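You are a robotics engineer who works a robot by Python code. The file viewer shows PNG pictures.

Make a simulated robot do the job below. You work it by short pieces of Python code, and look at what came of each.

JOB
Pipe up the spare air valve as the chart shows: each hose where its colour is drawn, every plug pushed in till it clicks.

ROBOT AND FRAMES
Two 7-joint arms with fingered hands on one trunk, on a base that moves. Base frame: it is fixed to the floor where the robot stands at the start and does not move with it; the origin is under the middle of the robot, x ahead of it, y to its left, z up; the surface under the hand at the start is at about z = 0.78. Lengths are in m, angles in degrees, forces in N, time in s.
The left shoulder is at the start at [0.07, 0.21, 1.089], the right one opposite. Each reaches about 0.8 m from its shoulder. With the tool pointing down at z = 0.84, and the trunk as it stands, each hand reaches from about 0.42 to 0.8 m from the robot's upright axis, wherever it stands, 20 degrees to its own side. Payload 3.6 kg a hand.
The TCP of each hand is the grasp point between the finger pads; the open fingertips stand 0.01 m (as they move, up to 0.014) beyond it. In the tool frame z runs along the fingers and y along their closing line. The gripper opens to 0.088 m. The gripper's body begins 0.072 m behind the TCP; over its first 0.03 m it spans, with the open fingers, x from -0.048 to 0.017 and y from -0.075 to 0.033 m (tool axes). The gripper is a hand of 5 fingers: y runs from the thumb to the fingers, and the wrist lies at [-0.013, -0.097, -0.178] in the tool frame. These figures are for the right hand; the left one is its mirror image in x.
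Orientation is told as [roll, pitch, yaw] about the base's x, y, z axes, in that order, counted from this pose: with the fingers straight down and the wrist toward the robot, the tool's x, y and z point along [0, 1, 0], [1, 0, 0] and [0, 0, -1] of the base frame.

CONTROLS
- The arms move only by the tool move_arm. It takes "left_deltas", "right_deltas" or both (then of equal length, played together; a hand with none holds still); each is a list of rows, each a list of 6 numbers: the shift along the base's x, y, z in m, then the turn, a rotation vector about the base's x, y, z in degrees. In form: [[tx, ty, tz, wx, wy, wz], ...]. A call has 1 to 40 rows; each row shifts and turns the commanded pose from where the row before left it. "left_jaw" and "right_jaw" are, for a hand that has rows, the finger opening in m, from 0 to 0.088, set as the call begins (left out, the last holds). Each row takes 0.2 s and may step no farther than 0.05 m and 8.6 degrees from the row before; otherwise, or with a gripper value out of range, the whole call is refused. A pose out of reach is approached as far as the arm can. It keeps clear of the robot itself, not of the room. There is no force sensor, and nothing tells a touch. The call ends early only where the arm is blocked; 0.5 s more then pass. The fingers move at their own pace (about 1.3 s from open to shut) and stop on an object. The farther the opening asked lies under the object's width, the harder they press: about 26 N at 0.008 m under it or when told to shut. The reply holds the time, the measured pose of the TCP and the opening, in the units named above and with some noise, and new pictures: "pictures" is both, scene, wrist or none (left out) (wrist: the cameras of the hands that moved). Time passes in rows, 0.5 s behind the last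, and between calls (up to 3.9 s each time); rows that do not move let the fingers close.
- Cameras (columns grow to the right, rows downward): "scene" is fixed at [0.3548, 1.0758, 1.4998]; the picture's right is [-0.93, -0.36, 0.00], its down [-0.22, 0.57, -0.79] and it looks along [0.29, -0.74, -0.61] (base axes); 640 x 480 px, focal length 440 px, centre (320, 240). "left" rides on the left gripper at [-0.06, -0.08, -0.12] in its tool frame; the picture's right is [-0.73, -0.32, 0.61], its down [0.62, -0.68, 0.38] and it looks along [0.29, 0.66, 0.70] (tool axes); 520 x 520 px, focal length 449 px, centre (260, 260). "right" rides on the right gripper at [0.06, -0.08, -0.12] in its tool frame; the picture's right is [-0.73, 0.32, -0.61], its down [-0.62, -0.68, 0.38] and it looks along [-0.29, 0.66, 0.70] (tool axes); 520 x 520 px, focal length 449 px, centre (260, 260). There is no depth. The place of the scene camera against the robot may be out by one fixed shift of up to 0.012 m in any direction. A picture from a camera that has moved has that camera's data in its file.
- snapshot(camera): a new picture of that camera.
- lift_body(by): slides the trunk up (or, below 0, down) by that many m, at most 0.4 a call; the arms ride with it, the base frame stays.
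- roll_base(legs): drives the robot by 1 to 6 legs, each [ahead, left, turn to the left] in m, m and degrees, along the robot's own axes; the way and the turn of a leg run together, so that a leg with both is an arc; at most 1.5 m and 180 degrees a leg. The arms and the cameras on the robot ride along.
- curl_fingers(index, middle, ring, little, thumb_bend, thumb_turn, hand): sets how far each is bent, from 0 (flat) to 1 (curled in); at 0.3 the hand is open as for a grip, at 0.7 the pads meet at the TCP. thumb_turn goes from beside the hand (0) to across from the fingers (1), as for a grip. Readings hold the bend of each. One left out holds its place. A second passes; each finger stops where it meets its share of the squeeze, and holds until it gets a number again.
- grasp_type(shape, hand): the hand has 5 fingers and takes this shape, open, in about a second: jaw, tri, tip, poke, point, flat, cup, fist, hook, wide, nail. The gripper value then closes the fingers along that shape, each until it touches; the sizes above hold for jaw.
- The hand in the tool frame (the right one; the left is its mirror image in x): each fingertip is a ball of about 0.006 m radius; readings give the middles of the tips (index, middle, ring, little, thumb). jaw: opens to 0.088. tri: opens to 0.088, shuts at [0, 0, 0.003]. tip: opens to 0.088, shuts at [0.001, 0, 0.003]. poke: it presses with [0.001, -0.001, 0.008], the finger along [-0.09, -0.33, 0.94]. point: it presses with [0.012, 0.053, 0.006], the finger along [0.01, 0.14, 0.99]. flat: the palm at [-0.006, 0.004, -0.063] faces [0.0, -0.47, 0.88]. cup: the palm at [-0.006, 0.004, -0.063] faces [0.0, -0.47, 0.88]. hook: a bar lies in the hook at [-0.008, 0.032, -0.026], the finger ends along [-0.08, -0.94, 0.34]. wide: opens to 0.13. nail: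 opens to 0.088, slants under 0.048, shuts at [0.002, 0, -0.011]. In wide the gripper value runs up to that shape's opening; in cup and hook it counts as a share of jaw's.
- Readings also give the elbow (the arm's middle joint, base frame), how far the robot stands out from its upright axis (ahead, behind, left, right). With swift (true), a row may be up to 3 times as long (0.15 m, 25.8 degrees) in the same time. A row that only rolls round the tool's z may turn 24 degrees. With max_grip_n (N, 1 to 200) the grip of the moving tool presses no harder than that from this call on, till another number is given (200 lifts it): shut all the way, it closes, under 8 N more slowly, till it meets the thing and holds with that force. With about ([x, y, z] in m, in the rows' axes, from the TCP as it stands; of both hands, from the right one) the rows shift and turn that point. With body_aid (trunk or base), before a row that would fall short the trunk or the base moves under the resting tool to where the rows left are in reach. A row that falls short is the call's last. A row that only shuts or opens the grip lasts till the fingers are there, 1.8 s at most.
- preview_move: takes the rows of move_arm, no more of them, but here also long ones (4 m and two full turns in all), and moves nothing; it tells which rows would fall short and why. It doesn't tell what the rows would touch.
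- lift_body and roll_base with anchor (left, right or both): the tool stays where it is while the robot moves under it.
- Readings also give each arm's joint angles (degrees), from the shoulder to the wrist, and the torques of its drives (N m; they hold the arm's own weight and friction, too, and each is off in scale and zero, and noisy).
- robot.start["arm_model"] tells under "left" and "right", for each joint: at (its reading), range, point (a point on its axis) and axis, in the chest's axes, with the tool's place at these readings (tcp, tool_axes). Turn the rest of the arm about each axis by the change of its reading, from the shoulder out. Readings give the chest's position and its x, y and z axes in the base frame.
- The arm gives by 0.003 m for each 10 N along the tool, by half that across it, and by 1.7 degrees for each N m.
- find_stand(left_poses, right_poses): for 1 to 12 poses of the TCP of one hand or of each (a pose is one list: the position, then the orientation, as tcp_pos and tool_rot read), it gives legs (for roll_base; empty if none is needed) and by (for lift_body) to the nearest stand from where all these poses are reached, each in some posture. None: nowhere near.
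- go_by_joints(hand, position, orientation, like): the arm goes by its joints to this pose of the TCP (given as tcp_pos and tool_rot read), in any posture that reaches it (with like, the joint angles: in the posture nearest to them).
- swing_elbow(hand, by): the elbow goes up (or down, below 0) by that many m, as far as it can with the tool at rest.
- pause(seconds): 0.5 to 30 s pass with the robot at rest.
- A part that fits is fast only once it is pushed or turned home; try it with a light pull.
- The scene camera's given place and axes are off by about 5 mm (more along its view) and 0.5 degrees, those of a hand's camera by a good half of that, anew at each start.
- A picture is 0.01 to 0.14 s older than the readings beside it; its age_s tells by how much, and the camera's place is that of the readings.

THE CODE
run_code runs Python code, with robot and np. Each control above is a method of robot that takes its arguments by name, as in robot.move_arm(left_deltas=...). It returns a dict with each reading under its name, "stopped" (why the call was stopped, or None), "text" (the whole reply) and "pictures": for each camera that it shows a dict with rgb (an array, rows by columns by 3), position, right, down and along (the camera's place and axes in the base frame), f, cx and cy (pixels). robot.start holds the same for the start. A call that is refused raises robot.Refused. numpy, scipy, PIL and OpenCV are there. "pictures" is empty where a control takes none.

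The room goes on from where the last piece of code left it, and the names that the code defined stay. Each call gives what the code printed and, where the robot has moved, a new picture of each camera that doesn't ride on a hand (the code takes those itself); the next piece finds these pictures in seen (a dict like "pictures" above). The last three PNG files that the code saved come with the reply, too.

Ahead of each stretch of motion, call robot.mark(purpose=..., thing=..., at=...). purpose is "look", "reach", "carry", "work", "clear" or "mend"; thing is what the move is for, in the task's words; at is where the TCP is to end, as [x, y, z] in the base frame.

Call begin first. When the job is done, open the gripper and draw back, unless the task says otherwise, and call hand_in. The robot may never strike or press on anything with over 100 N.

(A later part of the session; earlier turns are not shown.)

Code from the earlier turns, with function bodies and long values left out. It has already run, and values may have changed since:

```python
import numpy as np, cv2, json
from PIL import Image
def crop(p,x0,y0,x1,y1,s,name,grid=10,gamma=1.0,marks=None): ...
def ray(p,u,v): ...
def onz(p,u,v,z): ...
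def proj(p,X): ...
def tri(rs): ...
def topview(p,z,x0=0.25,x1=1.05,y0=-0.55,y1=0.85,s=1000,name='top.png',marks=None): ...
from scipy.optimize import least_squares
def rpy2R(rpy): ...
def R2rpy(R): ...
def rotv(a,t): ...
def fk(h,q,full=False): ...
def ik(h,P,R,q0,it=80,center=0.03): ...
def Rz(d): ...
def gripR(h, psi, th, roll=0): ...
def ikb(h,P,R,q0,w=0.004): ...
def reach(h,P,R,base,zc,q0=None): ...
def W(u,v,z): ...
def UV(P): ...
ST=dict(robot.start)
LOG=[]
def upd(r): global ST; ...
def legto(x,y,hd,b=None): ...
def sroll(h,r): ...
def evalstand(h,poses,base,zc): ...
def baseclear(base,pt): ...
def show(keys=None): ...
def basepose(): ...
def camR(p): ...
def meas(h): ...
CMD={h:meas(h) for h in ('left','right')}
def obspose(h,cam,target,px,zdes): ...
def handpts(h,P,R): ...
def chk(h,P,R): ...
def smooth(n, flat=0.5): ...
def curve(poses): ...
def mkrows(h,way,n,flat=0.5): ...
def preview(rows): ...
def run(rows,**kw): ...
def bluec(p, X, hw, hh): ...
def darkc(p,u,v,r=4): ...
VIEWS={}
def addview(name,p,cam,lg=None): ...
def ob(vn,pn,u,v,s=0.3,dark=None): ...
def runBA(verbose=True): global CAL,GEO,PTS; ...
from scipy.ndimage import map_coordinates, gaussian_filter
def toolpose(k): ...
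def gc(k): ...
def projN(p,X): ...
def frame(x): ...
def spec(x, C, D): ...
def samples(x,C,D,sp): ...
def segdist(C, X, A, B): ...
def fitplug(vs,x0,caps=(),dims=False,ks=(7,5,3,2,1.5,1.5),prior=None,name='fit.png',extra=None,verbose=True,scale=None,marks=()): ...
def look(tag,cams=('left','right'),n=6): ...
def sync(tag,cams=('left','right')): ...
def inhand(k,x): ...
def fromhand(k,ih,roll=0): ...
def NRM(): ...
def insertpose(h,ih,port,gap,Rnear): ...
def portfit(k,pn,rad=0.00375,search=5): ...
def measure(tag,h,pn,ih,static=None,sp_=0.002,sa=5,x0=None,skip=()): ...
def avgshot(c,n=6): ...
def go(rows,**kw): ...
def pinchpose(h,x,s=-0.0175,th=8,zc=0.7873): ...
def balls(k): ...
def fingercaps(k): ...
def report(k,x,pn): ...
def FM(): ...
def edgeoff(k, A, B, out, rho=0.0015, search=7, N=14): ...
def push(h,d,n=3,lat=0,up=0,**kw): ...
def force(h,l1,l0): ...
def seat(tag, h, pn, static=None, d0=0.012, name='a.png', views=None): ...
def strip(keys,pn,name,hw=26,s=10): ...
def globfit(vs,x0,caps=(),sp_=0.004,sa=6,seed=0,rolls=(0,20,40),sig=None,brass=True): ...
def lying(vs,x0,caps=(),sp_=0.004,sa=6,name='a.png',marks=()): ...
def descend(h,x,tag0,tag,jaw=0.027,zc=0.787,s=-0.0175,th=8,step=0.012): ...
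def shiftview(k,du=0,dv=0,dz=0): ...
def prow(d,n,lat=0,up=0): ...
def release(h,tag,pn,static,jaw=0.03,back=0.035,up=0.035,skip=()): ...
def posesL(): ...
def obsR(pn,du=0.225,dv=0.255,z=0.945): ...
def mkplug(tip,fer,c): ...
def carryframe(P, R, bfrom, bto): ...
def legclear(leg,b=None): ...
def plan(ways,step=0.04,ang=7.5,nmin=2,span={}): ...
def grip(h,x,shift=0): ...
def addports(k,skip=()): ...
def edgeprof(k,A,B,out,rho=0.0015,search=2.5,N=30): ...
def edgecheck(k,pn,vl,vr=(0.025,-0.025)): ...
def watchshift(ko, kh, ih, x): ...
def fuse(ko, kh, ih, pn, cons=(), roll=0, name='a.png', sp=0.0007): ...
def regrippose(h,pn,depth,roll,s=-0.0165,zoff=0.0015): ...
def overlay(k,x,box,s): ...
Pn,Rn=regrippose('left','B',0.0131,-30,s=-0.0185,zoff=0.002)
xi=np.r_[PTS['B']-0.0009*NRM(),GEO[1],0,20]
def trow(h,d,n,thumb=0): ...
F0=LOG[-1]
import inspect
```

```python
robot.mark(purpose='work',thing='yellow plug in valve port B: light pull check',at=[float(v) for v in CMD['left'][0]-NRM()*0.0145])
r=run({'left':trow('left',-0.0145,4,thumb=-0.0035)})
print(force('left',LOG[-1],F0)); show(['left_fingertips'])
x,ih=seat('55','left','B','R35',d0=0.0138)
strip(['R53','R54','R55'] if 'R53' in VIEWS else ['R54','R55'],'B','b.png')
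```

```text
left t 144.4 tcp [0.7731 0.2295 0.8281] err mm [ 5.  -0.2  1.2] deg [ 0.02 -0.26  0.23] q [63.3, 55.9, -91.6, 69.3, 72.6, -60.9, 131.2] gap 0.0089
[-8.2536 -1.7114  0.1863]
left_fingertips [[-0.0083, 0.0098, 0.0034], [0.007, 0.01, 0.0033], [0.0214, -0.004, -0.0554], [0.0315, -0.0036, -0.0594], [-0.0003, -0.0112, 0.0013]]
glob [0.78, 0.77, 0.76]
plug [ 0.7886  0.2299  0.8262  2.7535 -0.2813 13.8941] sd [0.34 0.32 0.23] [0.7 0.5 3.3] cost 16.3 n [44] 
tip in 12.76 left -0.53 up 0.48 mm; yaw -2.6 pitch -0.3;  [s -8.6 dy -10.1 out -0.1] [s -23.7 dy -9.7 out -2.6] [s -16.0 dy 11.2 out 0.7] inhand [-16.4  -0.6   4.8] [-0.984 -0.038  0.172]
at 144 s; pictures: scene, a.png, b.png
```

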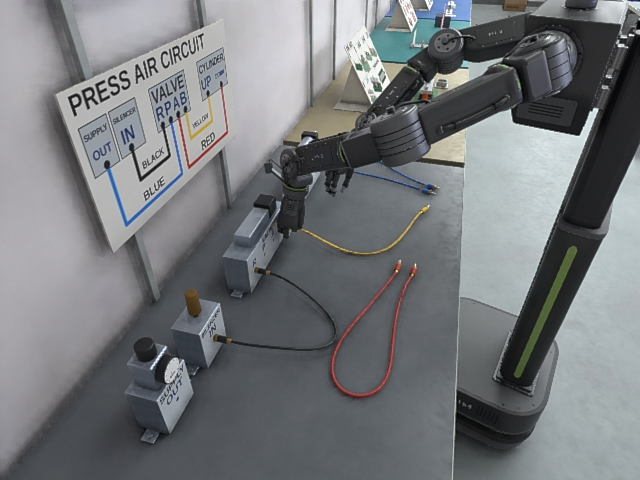

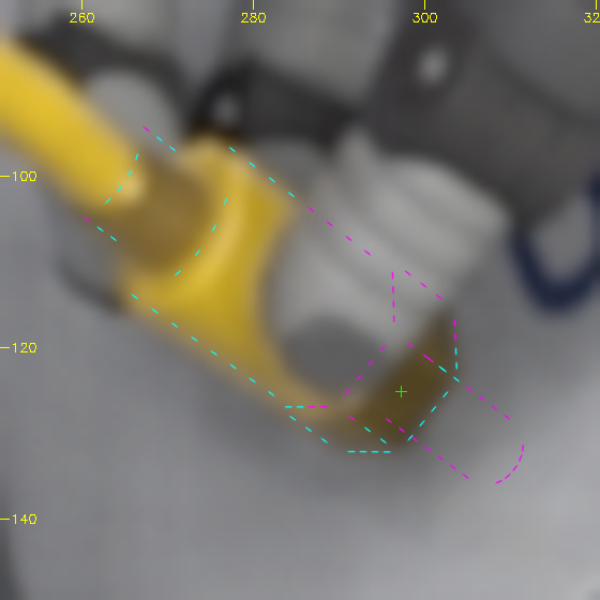

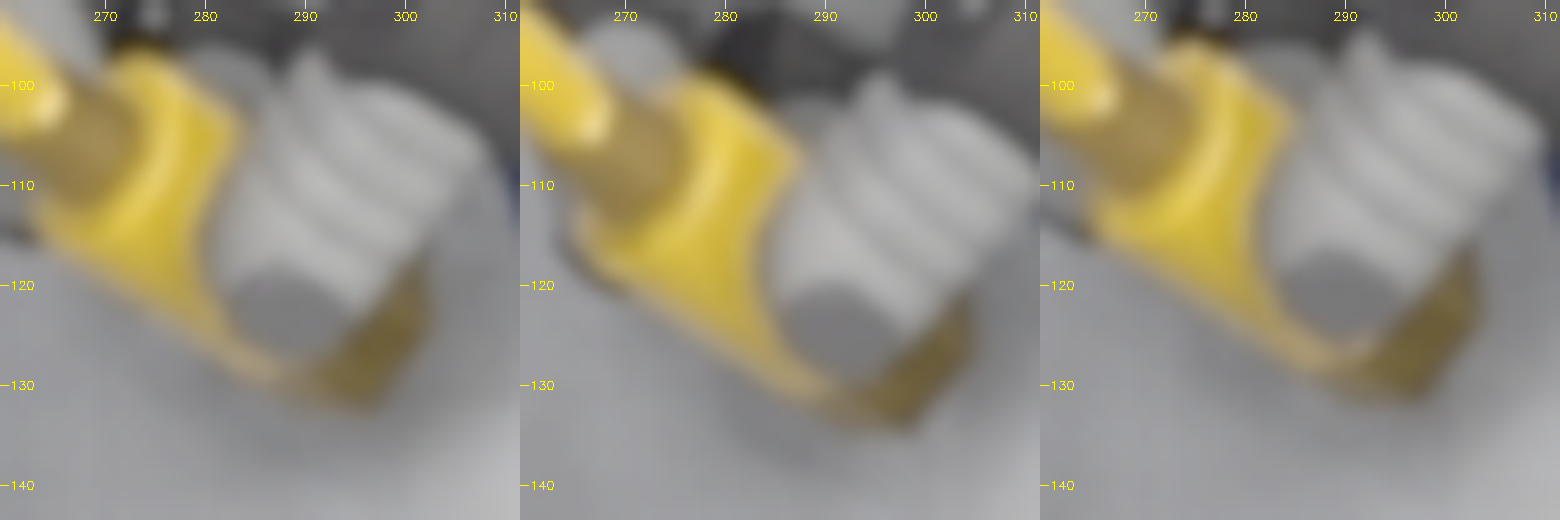

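```python
print(list(VIEWS.keys()))
n=NRM()
for i,l in enumerate(LOG):
    t=l['time_s']
    out=f"{i} t{t} "
    for h in('right','left'):
        P=np.array(l[h+'_tcp_pos'])
        for pn in('R','IN','B'):
            d=FM().T@(P-PTS[pn])
            if np.linalg.norm(d)<0.045:
                out+=f"{h} {pn} d{(d*1e3).round(1)} gap {l[h+'_finger_gap']} F(prev) {force(h,l,LOG[i-1]).round(1)} tipx {[round(l[h+'_fingertips'][k][0]*1e3,1) for k in (0,1,4)]}"
    if len(out)>14: print(out)
```

```text
['S0', 'L0', 'R0', 'R1', 'L1', 'R2', 'R3', 'L4', 'R4', 'L5', 'R5', 'L6', 'R6', 'L7', 'R7', 'L8', 'R8', 'L9', 'R9', 'L10', 'R10', 'L11', 'R11', 'L12', 'R12', 'L13', 'R13', 'L14', 'R14', 'L15', 'R15', 'L16', 'R16', 'L17', 'R17', 'L18', 'R18', 'L19', 'R19', 'L20', 'R20', 'L21', 'R21', 'L22', 'R22', 'L23', 'R23', 'L24', 'R24', 'R25', 'L26', 'R26', 'L27', 'R27', 'L28', 'R28', 'L29', 'R29', 'L30', 'R30', 'L31', 'R31', 'S1', 'L32', 'R32', 'L33', 'R33', 'L34', 'L35', 'R35', 'L36', 'R36', 'L37', 'R37', 'L38', 'R38', 'L39', 'R39', 'L40', 'R40', 'L41', 'R41', 'L42', 'R42', 'L43', 'R43', 'L44', 'R44', 'L45', 'R45', 'L46', 'R46', 'L47', 'R47', 'L48', 'R48', 'L49', 'R49', 'L50', 'R50', 'L51', 'R51', 'S2', 'L52', 'R52', 'L53', 'R53', 'L54', 'R54', 'L55', 'R55']
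9 t26.2 right R d[-39.1  -5.5   2.3] gap 0.007 F(prev) [ 1.9 -0.2 -2.2] tipx [2.1, -7.3, 0.9]
10 t27.4 right R d[-39.1  -5.3   2.2] gap 0.0035 F(prev) [-0.7 -0.3  0.3] tipx [2.0, -6.4, 7.1]
11 t29.7 right R d[-39.2  -5.1   2.8] gap 0.0 F(prev) [-0.2  0.5  0.8] tipx [3.5, -7.7, -5.8]
17 t53.1 right R d[-34.   -1.9   3.5] gap 0.0091 F(prev) [ 0.4 -0.3  0.7] tipx [6.4, -7.5, -0.3]
18 t54.3 right R d[-33.1  -3.9   4. ] gap 0.0091 F(prev) [-1.  -0.2  1.4] tipx [6.4, -7.5, -0.3]
19 t55.3 right R d[-26.5  -4.1   3.3] gap 0.0092 F(prev) [4.6 0.8 1.3] tipx [6.4, -7.5, -0.3]
20 t56.5 right R d[-18.2  -6.1   3. ] gap 0.0082 F(prev) [ 8.8  1.7 -2.6] tipx [6.4, -7.5, -3.6]
21 t57.6 right R d[-13.   -4.1   4.1] gap 0.009 F(prev) [ 4.   2.7 -1.2] tipx [7.3, -7.5, -3.4]
22 t58.2 right R d[-11.9  -2.5   3.8] gap 0.0092 F(prev) [ 0.9  2.4 -1.8] tipx [5.3, -7.5, -3.4]
23 t59.3 right R d[-17.1  -3.4   3.2] gap 0.009 F(prev) [-22.   -7.    4.5] tipx [5.1, -8.6, 1.8]
29 t78.8 right IN d[-35.3  -2.    3. ] gap 0.0111 F(prev) [-0.4  0.2  0.6] tipx [6.9, -6.7, 0.7]
30 t80.4 right IN d[-25.4  -2.6   3.1] gap 0.0122 F(prev) [ 5.2  0.5 -0.1] tipx [6.5, -7.8, -0.3]
31 t82.1 right IN d[-15.   -2.2   2.6] gap 0.0115 F(prev) [13.   6.2 -0.7] tipx [6.5, -7.2, -2.4]
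32 t83.3 right IN d[-18.5  -2.    3. ] gap 0.0109 F(prev) [-22.6  -8.4   2.5] tipx [7.1, -7.2, 0.5]
42 t114.7 left B d[-35.9   3.    6. ] gap 0.0032 F(prev) [-0.2  0.4  1.5] tipx [-7.5, 7.9, 2.6]
43 t116.1 left B d[-28.2   3.5   4.8] gap 0.0027 F(prev) [ 6.2 -1.6 -1.3] tipx [-7.5, 6.9, 2.8]
44 t118.1 left B d[-15.    5.9   7.1] gap 0.0014 F(prev) [-0.8 -5.4 -6. ] tipx [-7.5, 7.9, 7.6]
45 t120.4 left B d[-16.6   4.2   5.4] gap 0.0308 F(prev) [-3.5  7.6  7.6] tipx [-7.8, 7.5, -2.1]
46 t121.8 left B d[-19.6   2.1   1.1] gap 0.0287 F(prev) [-0.9 -0.9 -1.7] tipx [-7.8, 7.5, -0.3]
47 t123.3 left B d[-19.8   1.8   1.3] gap 0.0099 F(prev) [-0.4  0.4 -0.8] tipx [-7.0, 8.6, -0.7]
48 t124.9 left B d[-12.6   2.2  -0.5] gap 0.0114 F(prev) [14.4 -2.3 -0.1] tipx [-7.0, 8.6, 3.9]
49 t127.4 left B d[-24.6   1.8   1.4] gap 0.0205 F(prev) [-14.5   2.1   1.4] tipx [-6.9, 7.2, 0.7]
50 t128.2 left B d[-22.2   1.5  -0.8] gap 0.0199 F(prev) [ 0.5  0.2 -0.3] tipx [-6.9, 7.2, 0.7]
51 t129.6 left B d[-21.9   1.1  -0.3] gap 0.0062 F(prev) [-1.6  1.  -1.5] tipx [-7.3, 8.3, 1.4]
52 t131.0 left B d[-15.8   1.1   0.6] gap 0.0062 F(prev) [20.2 -1.5  0.9] tipx [-7.3, 9.2, 6.4]
53 t132.0 left B d[-13.8   0.2  -0. ] gap 0.0062 F(prev) [ 2.5 -2.8  4.7] tipx [-7.3, 9.2, 7.3]
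54 t132.9 left B d[-11.5  -1.4   2.6] gap 0.0072 F(prev) [-4.2 -3.7  2.1] tipx [-7.1, 9.2, 6.2]
55 t133.7 left B d[-11.1  -1.7   2.7] gap 0.0073 F(prev) [ 4.1 -0.1 -2.1] tipx [-7.1, 9.2, 6.2]
56 t135.3 left B d[-16.4   0.3   1.2] gap 0.0056 F(prev) [-28.8   8.2  -4.1] tipx [-8.8, 3.5, 1.2]
58 t139.9 left B d[-19.5   1.8   1.7] gap 0.0261 F(prev) [ 1.9  0.3 -1.7] tipx [-6.5, 6.4, 0.2]
59 t141.6 left B d[-19.7   1.5   1.6] gap 0.009 F(prev) [-1.4 -0.1  1.3] tipx [-6.7, 8.3, -0.9]
60 t143.1 left B d[-12.6   3.    2.3] gap 0.009 F(prev) [17.9 -4.2  3.7] tipx [-6.7, 8.3, 3.6]
61 t144.4 left B d[-16.7   1.2   2.5] gap 0.0089 F(prev) [-26.1   3.1  -2.9] tipx [-8.3, 7.0, -0.3]
at 144 s; pictures: none, as the robot has not moved
```

```python
r=run({'left':trow('left',-0.0035,2)})
print(force('left',LOG[-1],F0)); show(['left_fingertips']); print((FM().T@(np.array(ST['left_tcp_pos'])-PTS['B'])*1e3).round(1))
x,ih=seat('56','left','B','R35',d0=0.0125)
strip(['R54','R55','R56'],'B','b.png')
```

```text
left t 145.3 tcp [0.7696 0.2279 0.8274] err mm [ 5.  -1.5  0.5] deg [-0.18 -0.28  0.13] q [63.2, 56.5, -91.6, 70.6, 72.2, -60.8, 132.1] gap 0.0091
[-11.6832  -1.3638  -0.0002]
left_fingertips [[-0.0071, 0.0097, 0.0031], [0.0087, 0.0102, 0.0031], [0.0214, -0.004, -0.0554], [0.0315, -0.0036, -0.0594], [-0.0003, -0.0104, 0.0013]]
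[-20.3  -0.1   1.8]
glob [0.78, 0.78, 0.78]
plug [ 0.786   0.2296  0.8263  4.5134 -1.1761 13.58  ] sd [0.45 0.34 0.25] [0.8 0.7 4.1] cost 15.2 n [43] 
tip in 10.14 left -0.10 up 0.37 mm; yaw -0.8 pitch -1.2;  [s -9.8 dy -9.7 out -0.9] [s -25.4 dy -10.1 out -3.5] [s -16.8 dy 10.4 out -0.2] inhand [-16.9  -0.    3.9] [-0.985 -0.003  0.171]
at 145 s; pictures: scene, a.png, b.png
```

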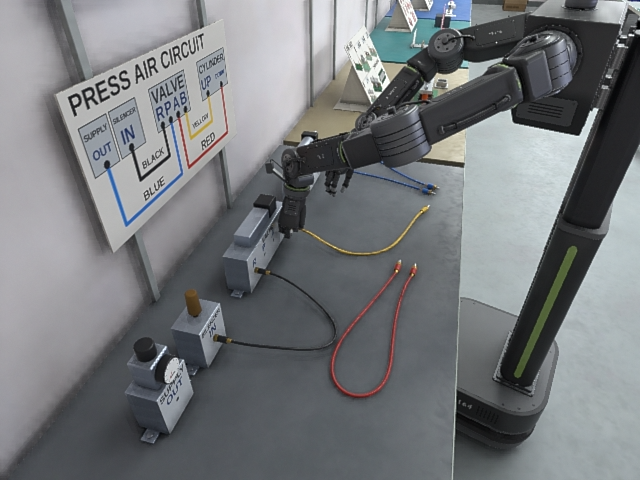

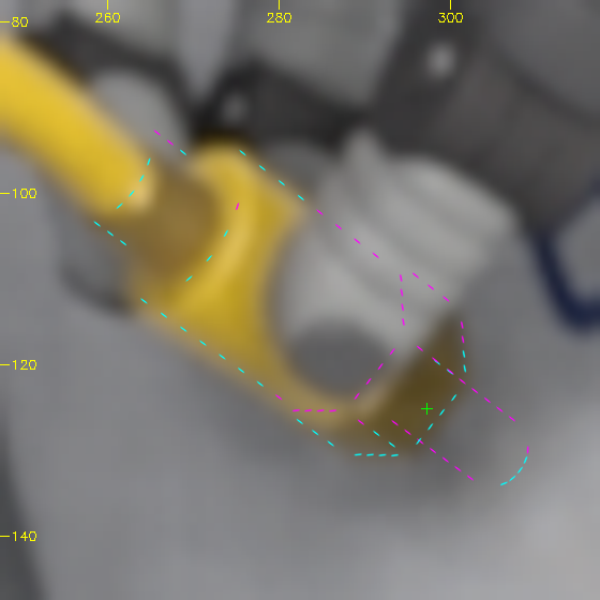

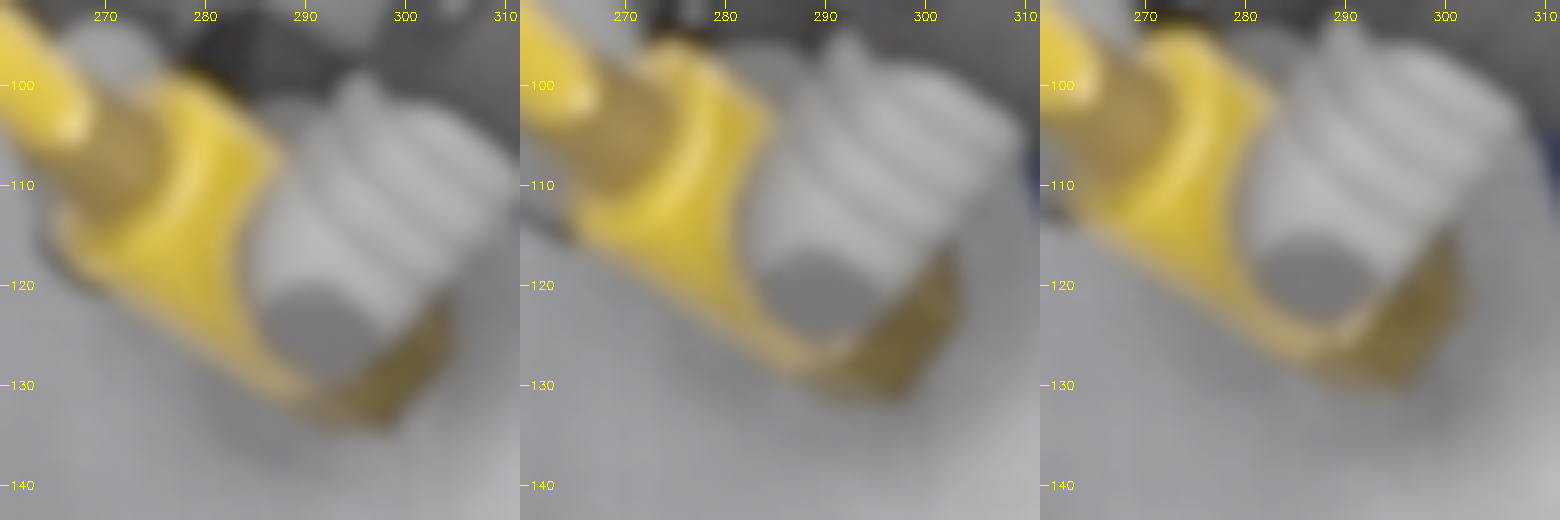

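```python
ks=['R51','R52','R53','R54','R55','R56']
Image.fromarray(np.hstack([VIEWS[k]['p']['rgb'] for k in ['R54','R56']])).save('c.png')
def shift(k0,k1,box):
    a=VIEWS[k0]['p']['rgb'].astype(np.float32).mean(2); b=VIEWS[k1]['p']['rgb'].astype(np.float32).mean(2)
    x0,y0,x1,y1=box; Y,X=np.mgrid[y0:y1,x0:x1]
    a=gaussian_filter(a,0.8); b=gaussian_filter(b,0.8)
    def res(p): return (map_coordinates(b,[Y+p[1],X+p[0]],order=3)*p[2]+p[3]-a[y0:y1,x0:x1]).ravel()
    return least_squares(res,[0,0,1,0],loss='soft_l1',f_scale=3,diff_step=None,x_scale=[1,1,.1,10]).x[:2].round(2)
for k in ks:
    print(k,[ (pn,projN(gc(k),PTS[pn])[0].round(1)) for pn in ('R','P','A','B')])
for k in ['R53','R54','R55','R56']:
    x,ih=seat(k[1:],'left','B','R35',d0=0.013,name='s'+k+'.png' if k=='R54' else None)
```

```text
R51 [('R', array([251.2,  -7.6])), ('P', array([264.1,  29.5])), ('A', array([279.2,  73.1])), ('B', array([297. , 124.5]))]
R52 [('R', array([251.5,  -7. ])), ('P', array([264.3,  30.1])), ('A', array([279.4,  73.7])), ('B', array([297.3, 125.2]))]
R53 [('R', array([251.5,  -7. ])), ('P', array([264.3,  30.1])), ('A', array([279.4,  73.7])), ('B', array([297.3, 125.2]))]
R54 [('R', array([251.5,  -7. ])), ('P', array([264.3,  30.1])), ('A', array([279.4,  73.7])), ('B', array([297.3, 125.2]))]
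R55 [('R', array([251.5,  -7. ])), ('P', array([264.3,  30.1])), ('A', array([279.4,  73.7])), ('B', array([297.3, 125.2]))]
R56 [('R', array([251.5,  -7. ])), ('P', array([264.3,  30.1])), ('A', array([279.4,  73.7])), ('B', array([297.3, 125.2]))]
glob [0.75, 0.75, 0.74]
plug [ 0.788   0.2297  0.8254  5.4286 -0.9641 14.78  ] sd [0.33 0.33 0.22] [0.7 0.6 3.4] cost 23.7 n [53] 
tip in 12.12 left -0.02 up -0.44 mm; yaw 0.1 pitch -1.0;  [s -10.6 dy -10.4 out 0.3] [s -25.4 dy -10.3 out -2.4] [s -16.8 dy 10.8 out 0.9] inhand [-17.2  -0.1   5.1] [-0.988  0.009  0.155]
glob [0.72, 0.71, 0.7]
plug [ 0.791   0.2299  0.8255  5.1482 -0.536  18.2604] sd [0.32 0.34 0.21] [0.7 0.5 3.8] cost 27.1 n [52] 
tip in 15.10 left -0.12 up -0.28 mm; yaw -0.2 pitch -0.5;  [s -7.2 dy -11.1 out 1.3] [s -22.0 dy -10.7 out -1.2] [s -17.6 dy 10.0 out 2.4] inhand [-13.6  -1.    5.5] [-0.99  -0.008  0.144]
glob [0.78, 0.77, 0.77]
plug [ 0.7886  0.2299  0.8262  2.7466 -0.2752 13.9072] sd [0.34 0.32 0.23] [0.7 0.5 3.3] cost 16.3 n [44] 
tip in 12.75 left -0.53 up 0.48 mm; yaw -2.6 pitch -0.3;  [s -8.6 dy -10.1 out -0.1] [s -23.7 dy -9.7 out -2.6] [s -16.0 dy 11.2 out 0.7] inhand [-16.4  -0.6   4.8] [-0.984 -0.038  0.172]
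glob [0.78, 0.78, 0.77]
plug [  0.7863   0.2297   0.826    3.9276  -1.6815 -13.8323] sd [0.47 0.32 0.29] [0.8 0.7 7.4] cost 18.3 n [43] 
tip in 10.41 left -0.22 up -0.10 mm; yaw -1.4 pitch -1.7;  [s -10.2 dy -9.4 out -0.7] [s -25.7 dy -9.8 out -3.6] [s -17.0 dy 10.7 out -0.2] inhand [-17.1   0.2   4.2] [-0.983 -0.007  0.183]
at 145 s; pictures: c.png, sR54.png
```

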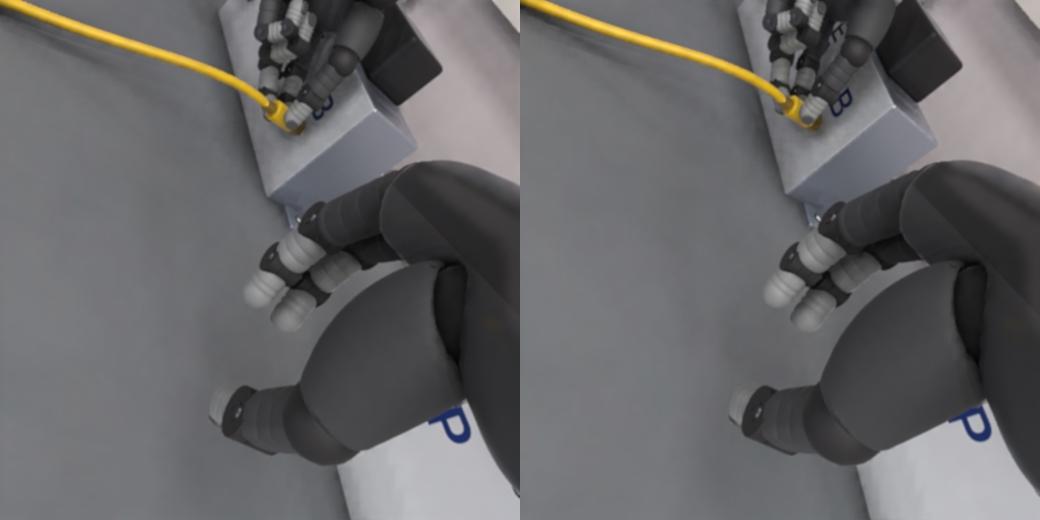

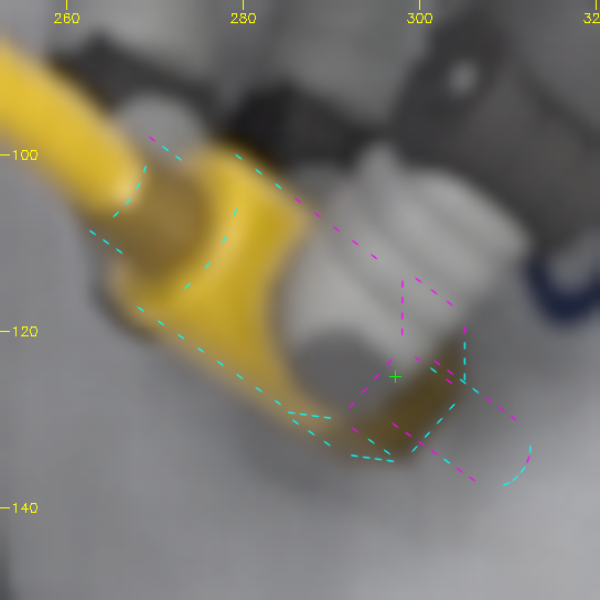

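```python
def shift(k0,k1,box):
    a=VIEWS[k0]['p']['rgb'].astype(np.float64).mean(2); b=VIEWS[k1]['p']['rgb'].astype(np.float64).mean(2)
    x0,y0,x1,y1=box; Y,X=np.mgrid[y0:y1,x0:x1]
    a=gaussian_filter(a,0.8); b=gaussian_filter(b,0.8)
    def res(p): return (map_coordinates(b,[Y+p[1]-10,X+p[0]-10],order=3)*p[2]+p[3]-10-a[y0:y1,x0:x1]).ravel()
    return (least_squares(res,[10,10,1,10],loss='soft_l1',f_scale=3,diff_step=1e-3,x_scale=[1,1,.1,10]).x[:2]-10).round(2)
for k in ['R51','R52','R53','R54','R55','R56']:
    print(k,'valve corner',shift('R52',k,(255,170,300,205)),'valve top',shift('R52',k,(365,95,425,155)),'cyl P',shift('R52',k,(432,400,475,455)),'own finger',shift('R52',k,(240,260,290,320)))
```

```text
R51 valve corner [-0.07 -0.35] valve top [ 0.19 -0.37] cyl P [ 0.11 -0.44] own finger [-0.03  0.01]
R52 valve corner [0. 0.] valve top [0. 0.] cyl P [0. 0.] own finger [0. 0.]
R53 valve corner [-0.01  0.13] valve top [-0.05  0.25] cyl P [0.01 0.1 ] own finger [0.01 0.02]
R54 valve corner [0.81 1.52] valve top [0.76 2.12] cyl P [0.44 1.78] own finger [-0.04  0.01]
R55 valve corner [-0.41 -1.02] valve top [ 0.06 -1.45] cyl P [ 0.28 -0.42] own finger [-0.03 -0.  ]
R56 valve corner [ 0.04 -0.58] valve top [ 0.28 -1.09] cyl P [0.79 0.08] own finger [-0.04  0.  ]
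at 145 s; pictures: none, as the robot has not moved
```

```python
def regview(k,kref,boxes,pn):
    # shift the pose of a standing camera so that the block's features match the reference view
    d=np.mean([shift(kref,k,b) for b in boxes],0); P,R=toolpose(kref); c=gc(kref)
    z=(PTS[pn]-c['position'])@c['along']
    VIEWS[k]['P'],VIEWS[k]['R']=P-(c['right']*d[0]+c['down']*d[1])*z/449,R
    return d
boxes=[(255,170,300,205),(365,95,425,155)]
t=[]
for k in ['R51','R53','R54','R55','R56']:
    d=regview(k,'R52',boxes,'B'); print(k,d,projN(gc(k),PTS['B'])[0].round(2))
    x,ih=seat(k[1:],'left','B',None,d0=0.013,name=None)
    a=VIEWS[k]['p']['rgb']; M=np.float32([[1,0,-d[0]],[0,1,-d[1]]]); a=cv2.warpAffine(a,M,(520,520),flags=cv2.INTER_CUBIC)
    t.append(crop(a,258,90,318,150,8,None,gamma=0.6))
t.insert(1,crop(VIEWS['R52']['p'],258,90,318,150,8,None,gamma=0.6))
Image.fromarray(np.vstack([np.hstack(t[:3]),np.hstack(t[3:])])).save('b.png')
Image.fromarray(np.hstack([VIEWS[k]['p']['rgb'] for k in ['L53','L54','L56']])).save('c.png')
```

```text
R51 [ 0.06 -0.36] [297.18 124.36]
glob [0.95, 0.94, 0.91]
plug [ 0.7886  0.2298  0.8253  3.1405  1.6415 19.8645] sd [0.35 0.32 0.2 ] [0.8 0.5 4.5] cost 31.7 n [62] 
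tip in 12.72 left -0.51 up 0.05 mm; yaw -2.2 pitch 1.6;  [s -50.3 dy -18.9 out 32.3] [s -66.0 dy -19.1 out 32.0] [s -57.2 dy 24.5 out 33.5] inhand [-53.1  -0.9  43.7] [-0.99  -0.053  0.134]
R53 [-0.03  0.19] [297.25 125.38]
glob [0.75, 0.75, 0.75]
plug [ 0.7879  0.2297  0.8255  5.372  -0.9931 14.754 ] sd [0.31 0.32 0.2 ] [0.8 0.5 3.3] cost 23.5 n [53] 
tip in 12.03 left -0.02 up -0.34 mm; yaw 0.1 pitch -1.0;  [s -10.5 dy -10.5 out 0.2] [s -25.3 dy -10.3 out -2.5] [s -16.7 dy 10.8 out 0.8] inhand [-17.2  -0.2   4.9] [-0.988  0.008  0.156]
R54 [0.785 1.82 ] [298.06 127.01]
glob [0.74, 0.73, 0.73]
plug [ 0.7893  0.2299  0.8261  4.8735 -0.8005 15.7693] sd [0.32 0.33 0.24] [0.6 0.6 4.1] cost 25.4 n [50] 
tip in 13.48 left -0.05 up 0.23 mm; yaw -0.4 pitch -0.8;  [s -5.6 dy -11.3 out 0.7] [s -20.4 dy -10.9 out -1.9] [s -16.0 dy 9.9 out 1.8] inhand [-12.1  -1.1   4.7] [-0.989 -0.009  0.151]
R55 [-0.175 -1.235] [297.1  123.95]
glob [0.78, 0.76, 0.76]
plug [ 0.7895  0.2298  0.8256  2.5631 -0.127  14.9775] sd [0.32 0.31 0.19] [0.7 0.5 3.1] cost 19.8 n [49] 
tip in 13.67 left -0.71 up -0.11 mm; yaw -2.8 pitch -0.1;  [s -9.6 dy -9.8 out 0.5] [s -24.7 dy -9.4 out -2.0] [s -16.9 dy 11.5 out 1.3] inhand [-17.2  -0.4   5.5] [-0.984 -0.042  0.171]
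R56 [ 0.16  -0.835] [297.44 124.35]
glob [0.78, 0.77, 0.77]
plug [ 0.7864  0.2294  0.8257  7.617  -2.5983 15.5084] sd [0.34 0.33 0.2 ] [0.7 0.4 3.2] cost 18.3 n [50] 
tip in 10.47 left 0.38 up -0.54 mm; yaw 2.3 pitch -2.6;  [s -9.6 dy -10.2 out -0.1] [s -25.1 dy -11.6 out -2.7] [s -17.7 dy 9.4 out 0.4] inhand [-17.2   0.    4.6] [-0.985  0.057  0.165]
at 145 s; pictures: b.png, c.png
```

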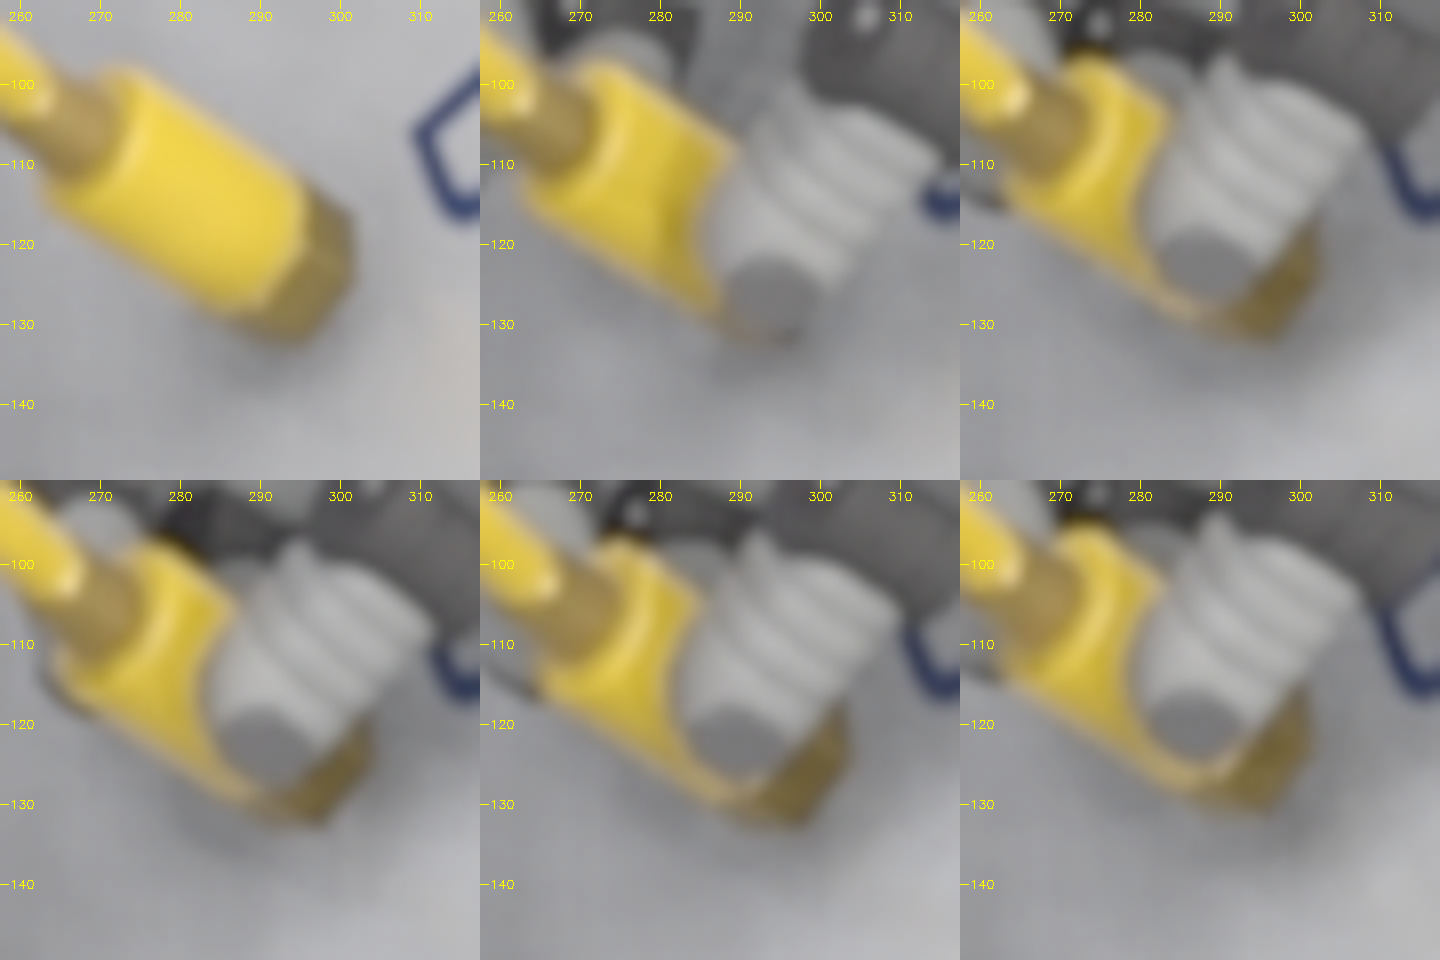

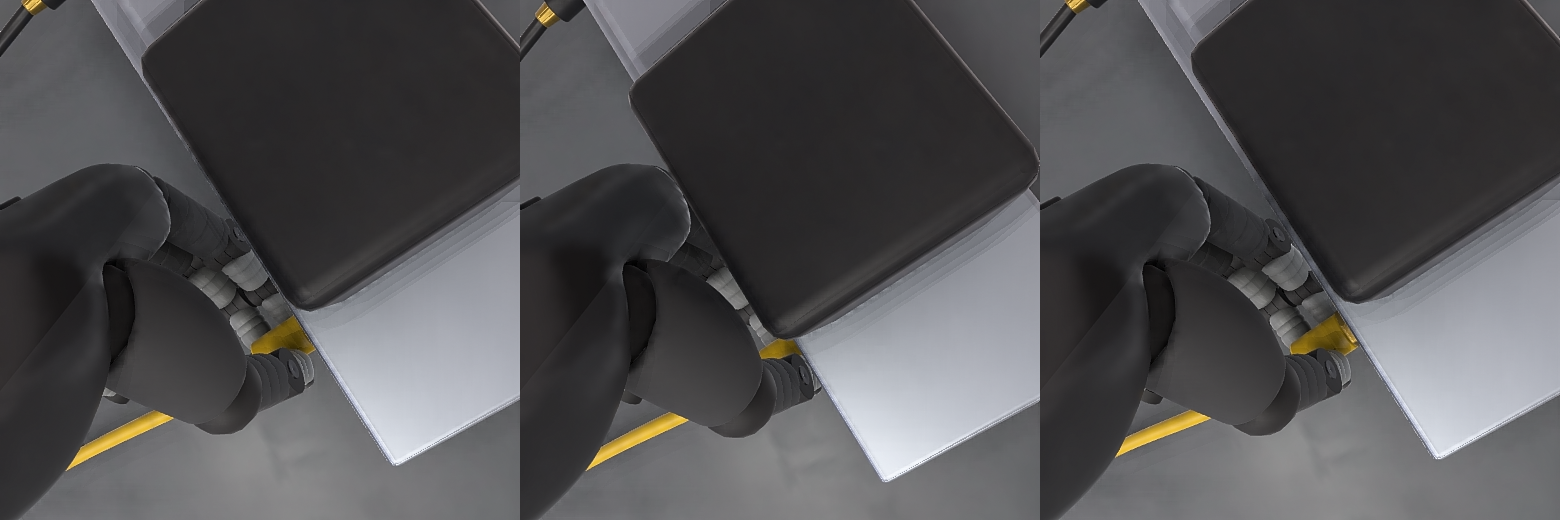

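```python
robot.mark(purpose='mend',thing='yellow plug in valve port B: grip further back',at=[float(v) for v in CMD['left'][0]+NRM()*0.001])
r=run({'left':[[0.]*6]+prow(0.001,1)},left_jaw=0.018)
r=run({'left':[[0.]*6]},left_jaw=0.0,max_grip_n=26); show(['left_fingertips'])
F0=LOG[-1]
def seatB(tag,d0=0.012):
    look(tag); d=regview('R'+tag,'R52',boxes,'B'); print('shift',d)
    x,ih=seat(tag,'left','B',None,d0=d0); print('F',force('left',LOG[-1],F0).round(1),'tcp',(FM().T@(np.array(ST['left_tcp_pos'])-PTS['B'])*1e3).round(1)); return x,ih
x,ih=seatB('57',0.0105)
```

```text
left t 146.9 tcp [0.766  0.2279 0.827 ] err mm [ 0.4 -1.6  0.1] deg [-0.29 -0.11  0.23] q [63.1, 56.3, -91.6, 70.1, 72.6, -61.0, 131.6] gap 0.0157
left t 148.3 tcp [0.765  0.2283 0.8266] err mm [-0.6 -1.2 -0.3] deg [-0.   -0.    0.28] q [63.1, 56.4, -91.7, 70.3, 72.5, -61.1, 131.8] gap 0.0053
left_fingertips [[-0.0091, 0.0101, 0.0037], [0.008, 0.0089, 0.0038], [0.0209, -0.0061, -0.052], [0.0298, -0.0066, -0.0555], [-0.0017, -0.01, 0.0012]]
shift [0.08 0.11]
glob [0.8, 0.8, 0.78]
plug [ 0.7865  0.2297  0.8256  2.5247 -0.5041 10.7311] sd [0.33 0.31 0.18] [0.6 0.4 2.8] cost 23.2 n [55] 
tip in 10.66 left -0.57 up -0.14 mm; yaw -2.8 pitch -0.5;  [s -12.4 dy -10.3 out -0.8] [s -29.1 dy -8.4 out -3.8] [s -19.3 dy 10.1 out 0.5] inhand [-21.   -0.7   5. ] [-0.984 -0.042  0.173]
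F [0. 0. 0.] tcp [-24.9   0.7   1. ]
at 148 s; pictures: scene, a.png
```

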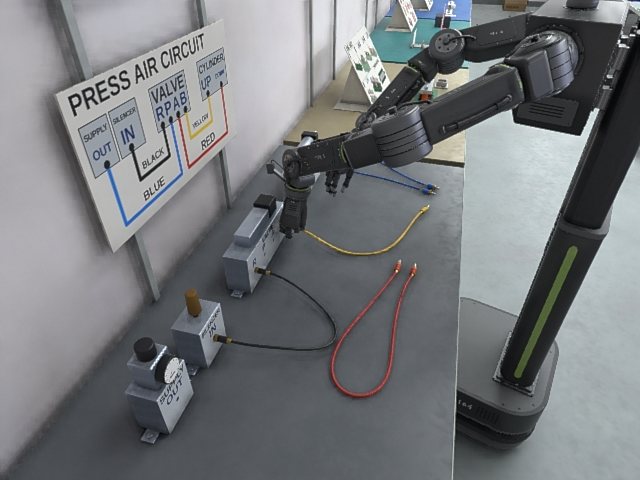

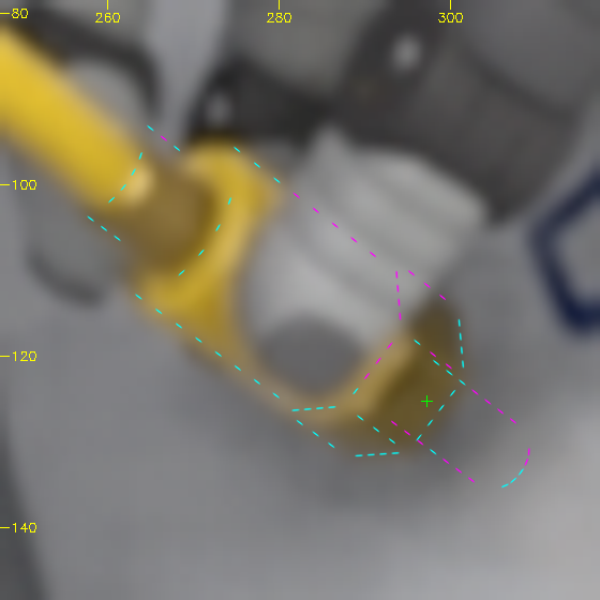

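```python
robot.mark(purpose='work',thing='yellow plug in valve port B: press till it clicks',at=[float(v) for v in CMD['left'][0]+NRM()*0.018])
r=run({'left':trow('left',0.010,4,thumb=0.0015)}); show(['left_fingertips'])
x,ih=seatB('58',0.012)
```

```text
left t 149.5 tcp [0.7703 0.2288 0.8275] err mm [-5.4 -0.3 -0.1] deg [-0.03  0.26  0.33] q [63.1, 54.5, -91.2, 66.8, 73.6, -61.4, 129.5] gap 0.0044
left_fingertips [[-0.0064, 0.0099, 0.0043], [0.0106, 0.01, 0.0043], [0.0214, -0.0045, -0.0546], [0.0307, -0.0048, -0.0588], [0.0024, -0.0096, 0.0018]]
shift [0.545 1.68 ]
glob [0.83, 0.82, 0.82]
plug [ 0.789   0.2298  0.8256  5.6753 -0.8797 13.5976] sd [0.31 0.32 0.19] [0.6 0.5 3.4] cost 23.0 n [49] 
tip in 13.16 left 0.04 up -0.30 mm; yaw 0.4 pitch -0.9;  [s -11.6 dy -10.2 out -1.0] [s -28.4 dy -10.4 out -3.5] [s -20.8 dy 9.2 out 0.1] inhand [-18.1  -0.2   5. ] [-0.989  0.007  0.147]
F [13.9 -0.3  1.1] tcp [-19.6   0.7   1.9]
at 150 s; pictures: scene, a.png
```

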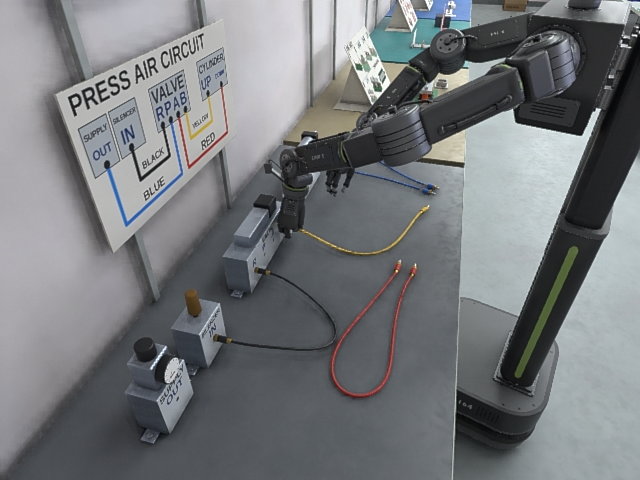

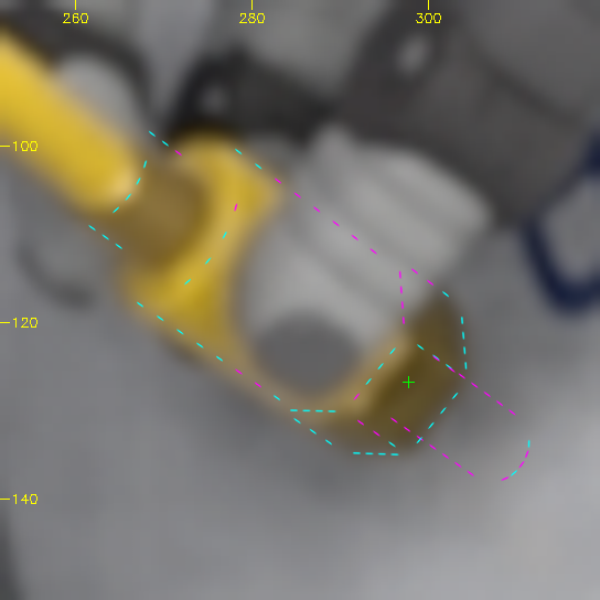

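```python
r=run({'left':trow('left',0.007,3,thumb=0.001)}); show(['left_fingertips'])
x,ih=seatB('59',0.0138)
```

```text
left t 150.5 tcp [0.7759 0.2306 0.8273] err mm [-6.8  1.7 -0.8] deg [-0.06  0.6   0.23] q [63.2, 53.2, -90.9, 64.4, 74.3, -61.8, 128.1] gap 0.0038
left_fingertips [[-0.005, 0.0094, 0.0045], [0.0086, 0.0098, 0.0042], [0.0213, -0.0038, -0.0553], [0.031, -0.0054, -0.0599], [0.005, -0.0095, 0.0019]]
shift [0.335 2.83 ]
glob [0.81, 0.81, 0.8]
plug [ 0.7893  0.2298  0.8257  5.3964 -1.5479 14.2825] sd [0.32 0.31 0.18] [0.8 0.6 2.8] cost 26.6 n [48] 
tip in 13.46 left 0.02 up -0.34 mm; yaw 0.1 pitch -1.5;  [s -8.6 dy -10.4 out -0.5] [s -22.1 dy -10.8 out -2.3] [s -19.0 dy 8.5 out 0.5] inhand [-13.6  -0.9   5.3] [-0.988  0.005  0.155]
F [23.  -1.1  0.3] tcp [-13.8   2.    1.7]
at 151 s; pictures: scene, a.png
```

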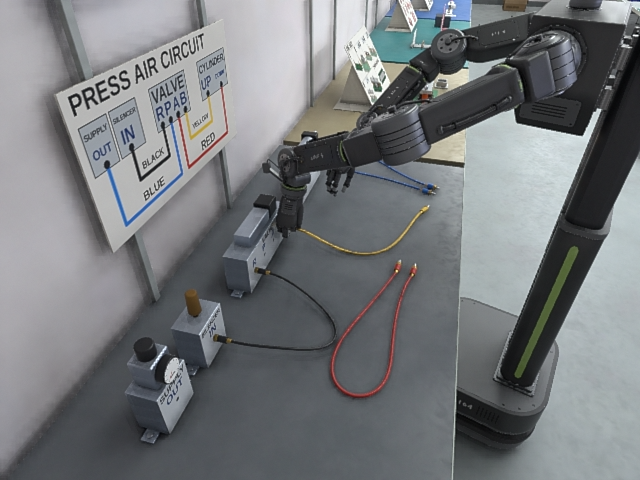

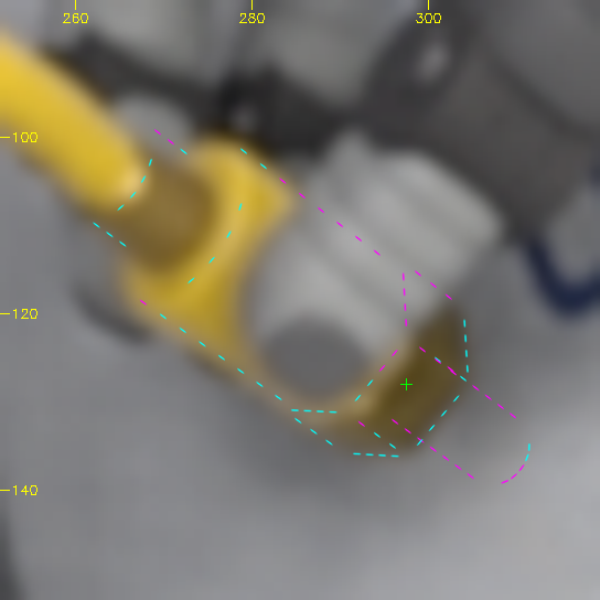

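```python
robot.mark(purpose='work',thing='yellow plug in valve port B: light pull check',at=[float(v) for v in CMD['left'][0]-NRM()*0.0195])
r=run({'left':trow('left',-0.0195,5,thumb=-0.0025)}); show(['left_fingertips'])
x,ih=seatB('60',0.013)
```

```text
left t 152.1 tcp [0.7686 0.2274 0.8282] err mm [ 5.5 -1.9  1.3] deg [-0.26 -0.46  0.13] q [64.8, 57.0, -93.8, 71.4, 73.1, -60.2, 132.5] gap 0.0031
left_fingertips [[-0.0067, 0.0099, 0.0039], [0.0065, 0.0104, 0.0047], [0.0213, -0.0038, -0.0553], [0.031, -0.0054, -0.0599], [0.0015, -0.0103, 0.0022]]
shift [-0.415 -1.38 ]
glob [0.83, 0.83, 0.81]
plug [ 0.7877  0.2298  0.8258  2.9323 -1.5895 13.709 ] sd [0.33 0.3  0.18] [0.7 0.5 3.2] cost 18.3 n [46] 
tip in 11.87 left -0.52 up -0.28 mm; yaw -2.4 pitch -1.6;  [s -12.5 dy -8.5 out -1.4] [s -25.3 dy -8.8 out -4.6] [s -20.5 dy 11.8 out -1.2] inhand [-19.1   1.1   4.9] [-0.981 -0.02   0.191]
F [-12.6   0.4  -1.7] tcp [-21.4  -0.5   2.6]
at 152 s; pictures: scene, a.png
```

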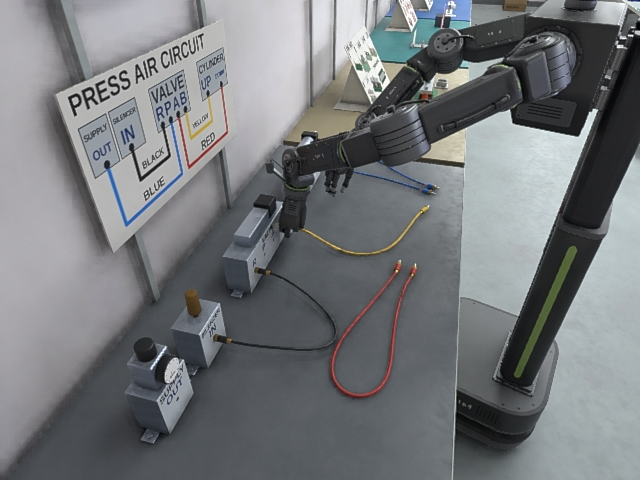

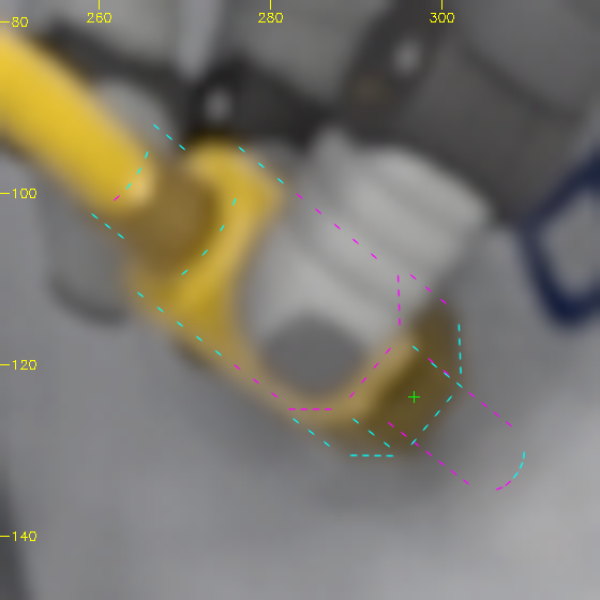

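```python
robot.mark(purpose='mend',thing='yellow plug: draw it clear of port B',at=[float(v) for v in CMD['left'][0]-NRM()*0.013])
r=run({'left':trow('left',-0.004,2)}); show(['left_fingertips'])
x,ih=seatB('61',0.006)
```

```text
left t 153.2 tcp [0.7597 0.2288 0.8275] err mm [ 0.6 -0.1  0.6] deg [-0.19 -0.1   0.13] q [64.4, 57.4, -94.0, 72.5, 72.8, -60.3, 133.2] gap 0.0032
left_fingertips [[-0.0065, 0.0057, 0.0033], [0.0069, 0.0117, 0.0053], [0.0213, -0.0038, -0.0553], [0.031, -0.0054, -0.0599], [0.0093, -0.0092, 0.0016]]
shift [ 0.3   -0.535]
glob [0.91, 0.88, 0.87]
plug [ 0.7747  0.2295  0.8263  1.5819 -0.0414  8.447 ] sd [0.41 0.44 0.22] [1.  0.6 2.3] cost 30.5 n [54] 
tip in -1.15 left 0.14 up 0.61 mm; yaw -3.7 pitch -0.0;  [s -8.5 dy -5.2 out -1.7] [s -21.7 dy -10.4 out -6.0] [s -23.5 dy 10.6 out -2.6] inhand [-14.9   0.    3. ] [-0.983 -0.058  0.174]
F [-1.1  1.2 -1.6] tcp [-30.1   1.7   1.9]
at 153 s; pictures: scene, a.png
```

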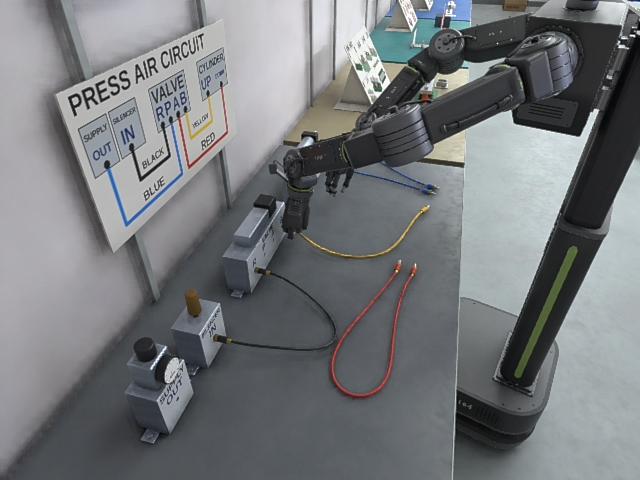

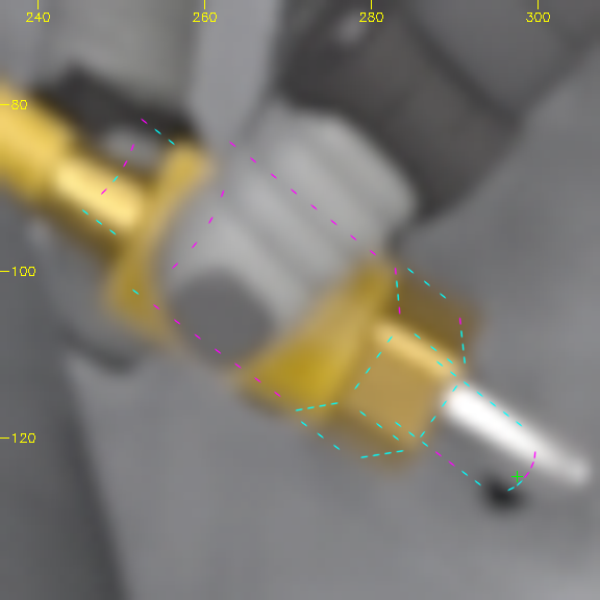

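```python
x0=np.r_[PTS['B']-NRM()*0.013+FM()[:,1]*-0.004,GEO[1]-22,0,0]
g=globfit(['R61','L61'],x0,caps=fingercaps('L61'),sp_=0.003,sa=8)
x=fitplug(['R61','L61'],g,caps=fingercaps('L61'),name='a.png',ks=(3,2,1.5),marks=balls('L61')+[PTS['B']]); IHb=report('L61',x,'B')
Image.fromarray(np.hstack([crop(VIEWS['L61']['p'],200,230,380,410,4,None,grid=20,gamma=0.7),crop(VIEWS['R61']['p'],220,60,340,180,6,None,grid=20,gamma=0.7)])).save('b.png')
show(['left_bend','left_fingertips'])
```

```text
glob [2.08, 1.95, 1.94]
plug [  0.7714   0.22     0.8307 -22.5103  16.7035  22.468 ] sd [0.05 0.04 0.13] [0.2 0.4 1.1] cost 44.9 n [65, 56] 
tip in -7.42 left -14.41 up 9.05 mm; yaw -27.8 pitch 16.7;  [s -11.9 dy -9.5 out -1.2] [s -26.2 dy -7.9 out -4.5] [s -17.4 dy 8.3 out -0.0] inhand [-10.6 -10.2   3.3] [-0.841 -0.532  0.096]
left_bend [0.7, 0.64, 1.0, 1.0, 0.67, 1.0]
left_fingertips [[-0.0065, 0.0057, 0.0033], [0.0069, 0.0117, 0.0053], [0.0213, -0.0038, -0.0553], [0.031, -0.0054, -0.0599], [0.0093, -0.0092, 0.0016]]
at 153 s; pictures: a.png, b.png
```

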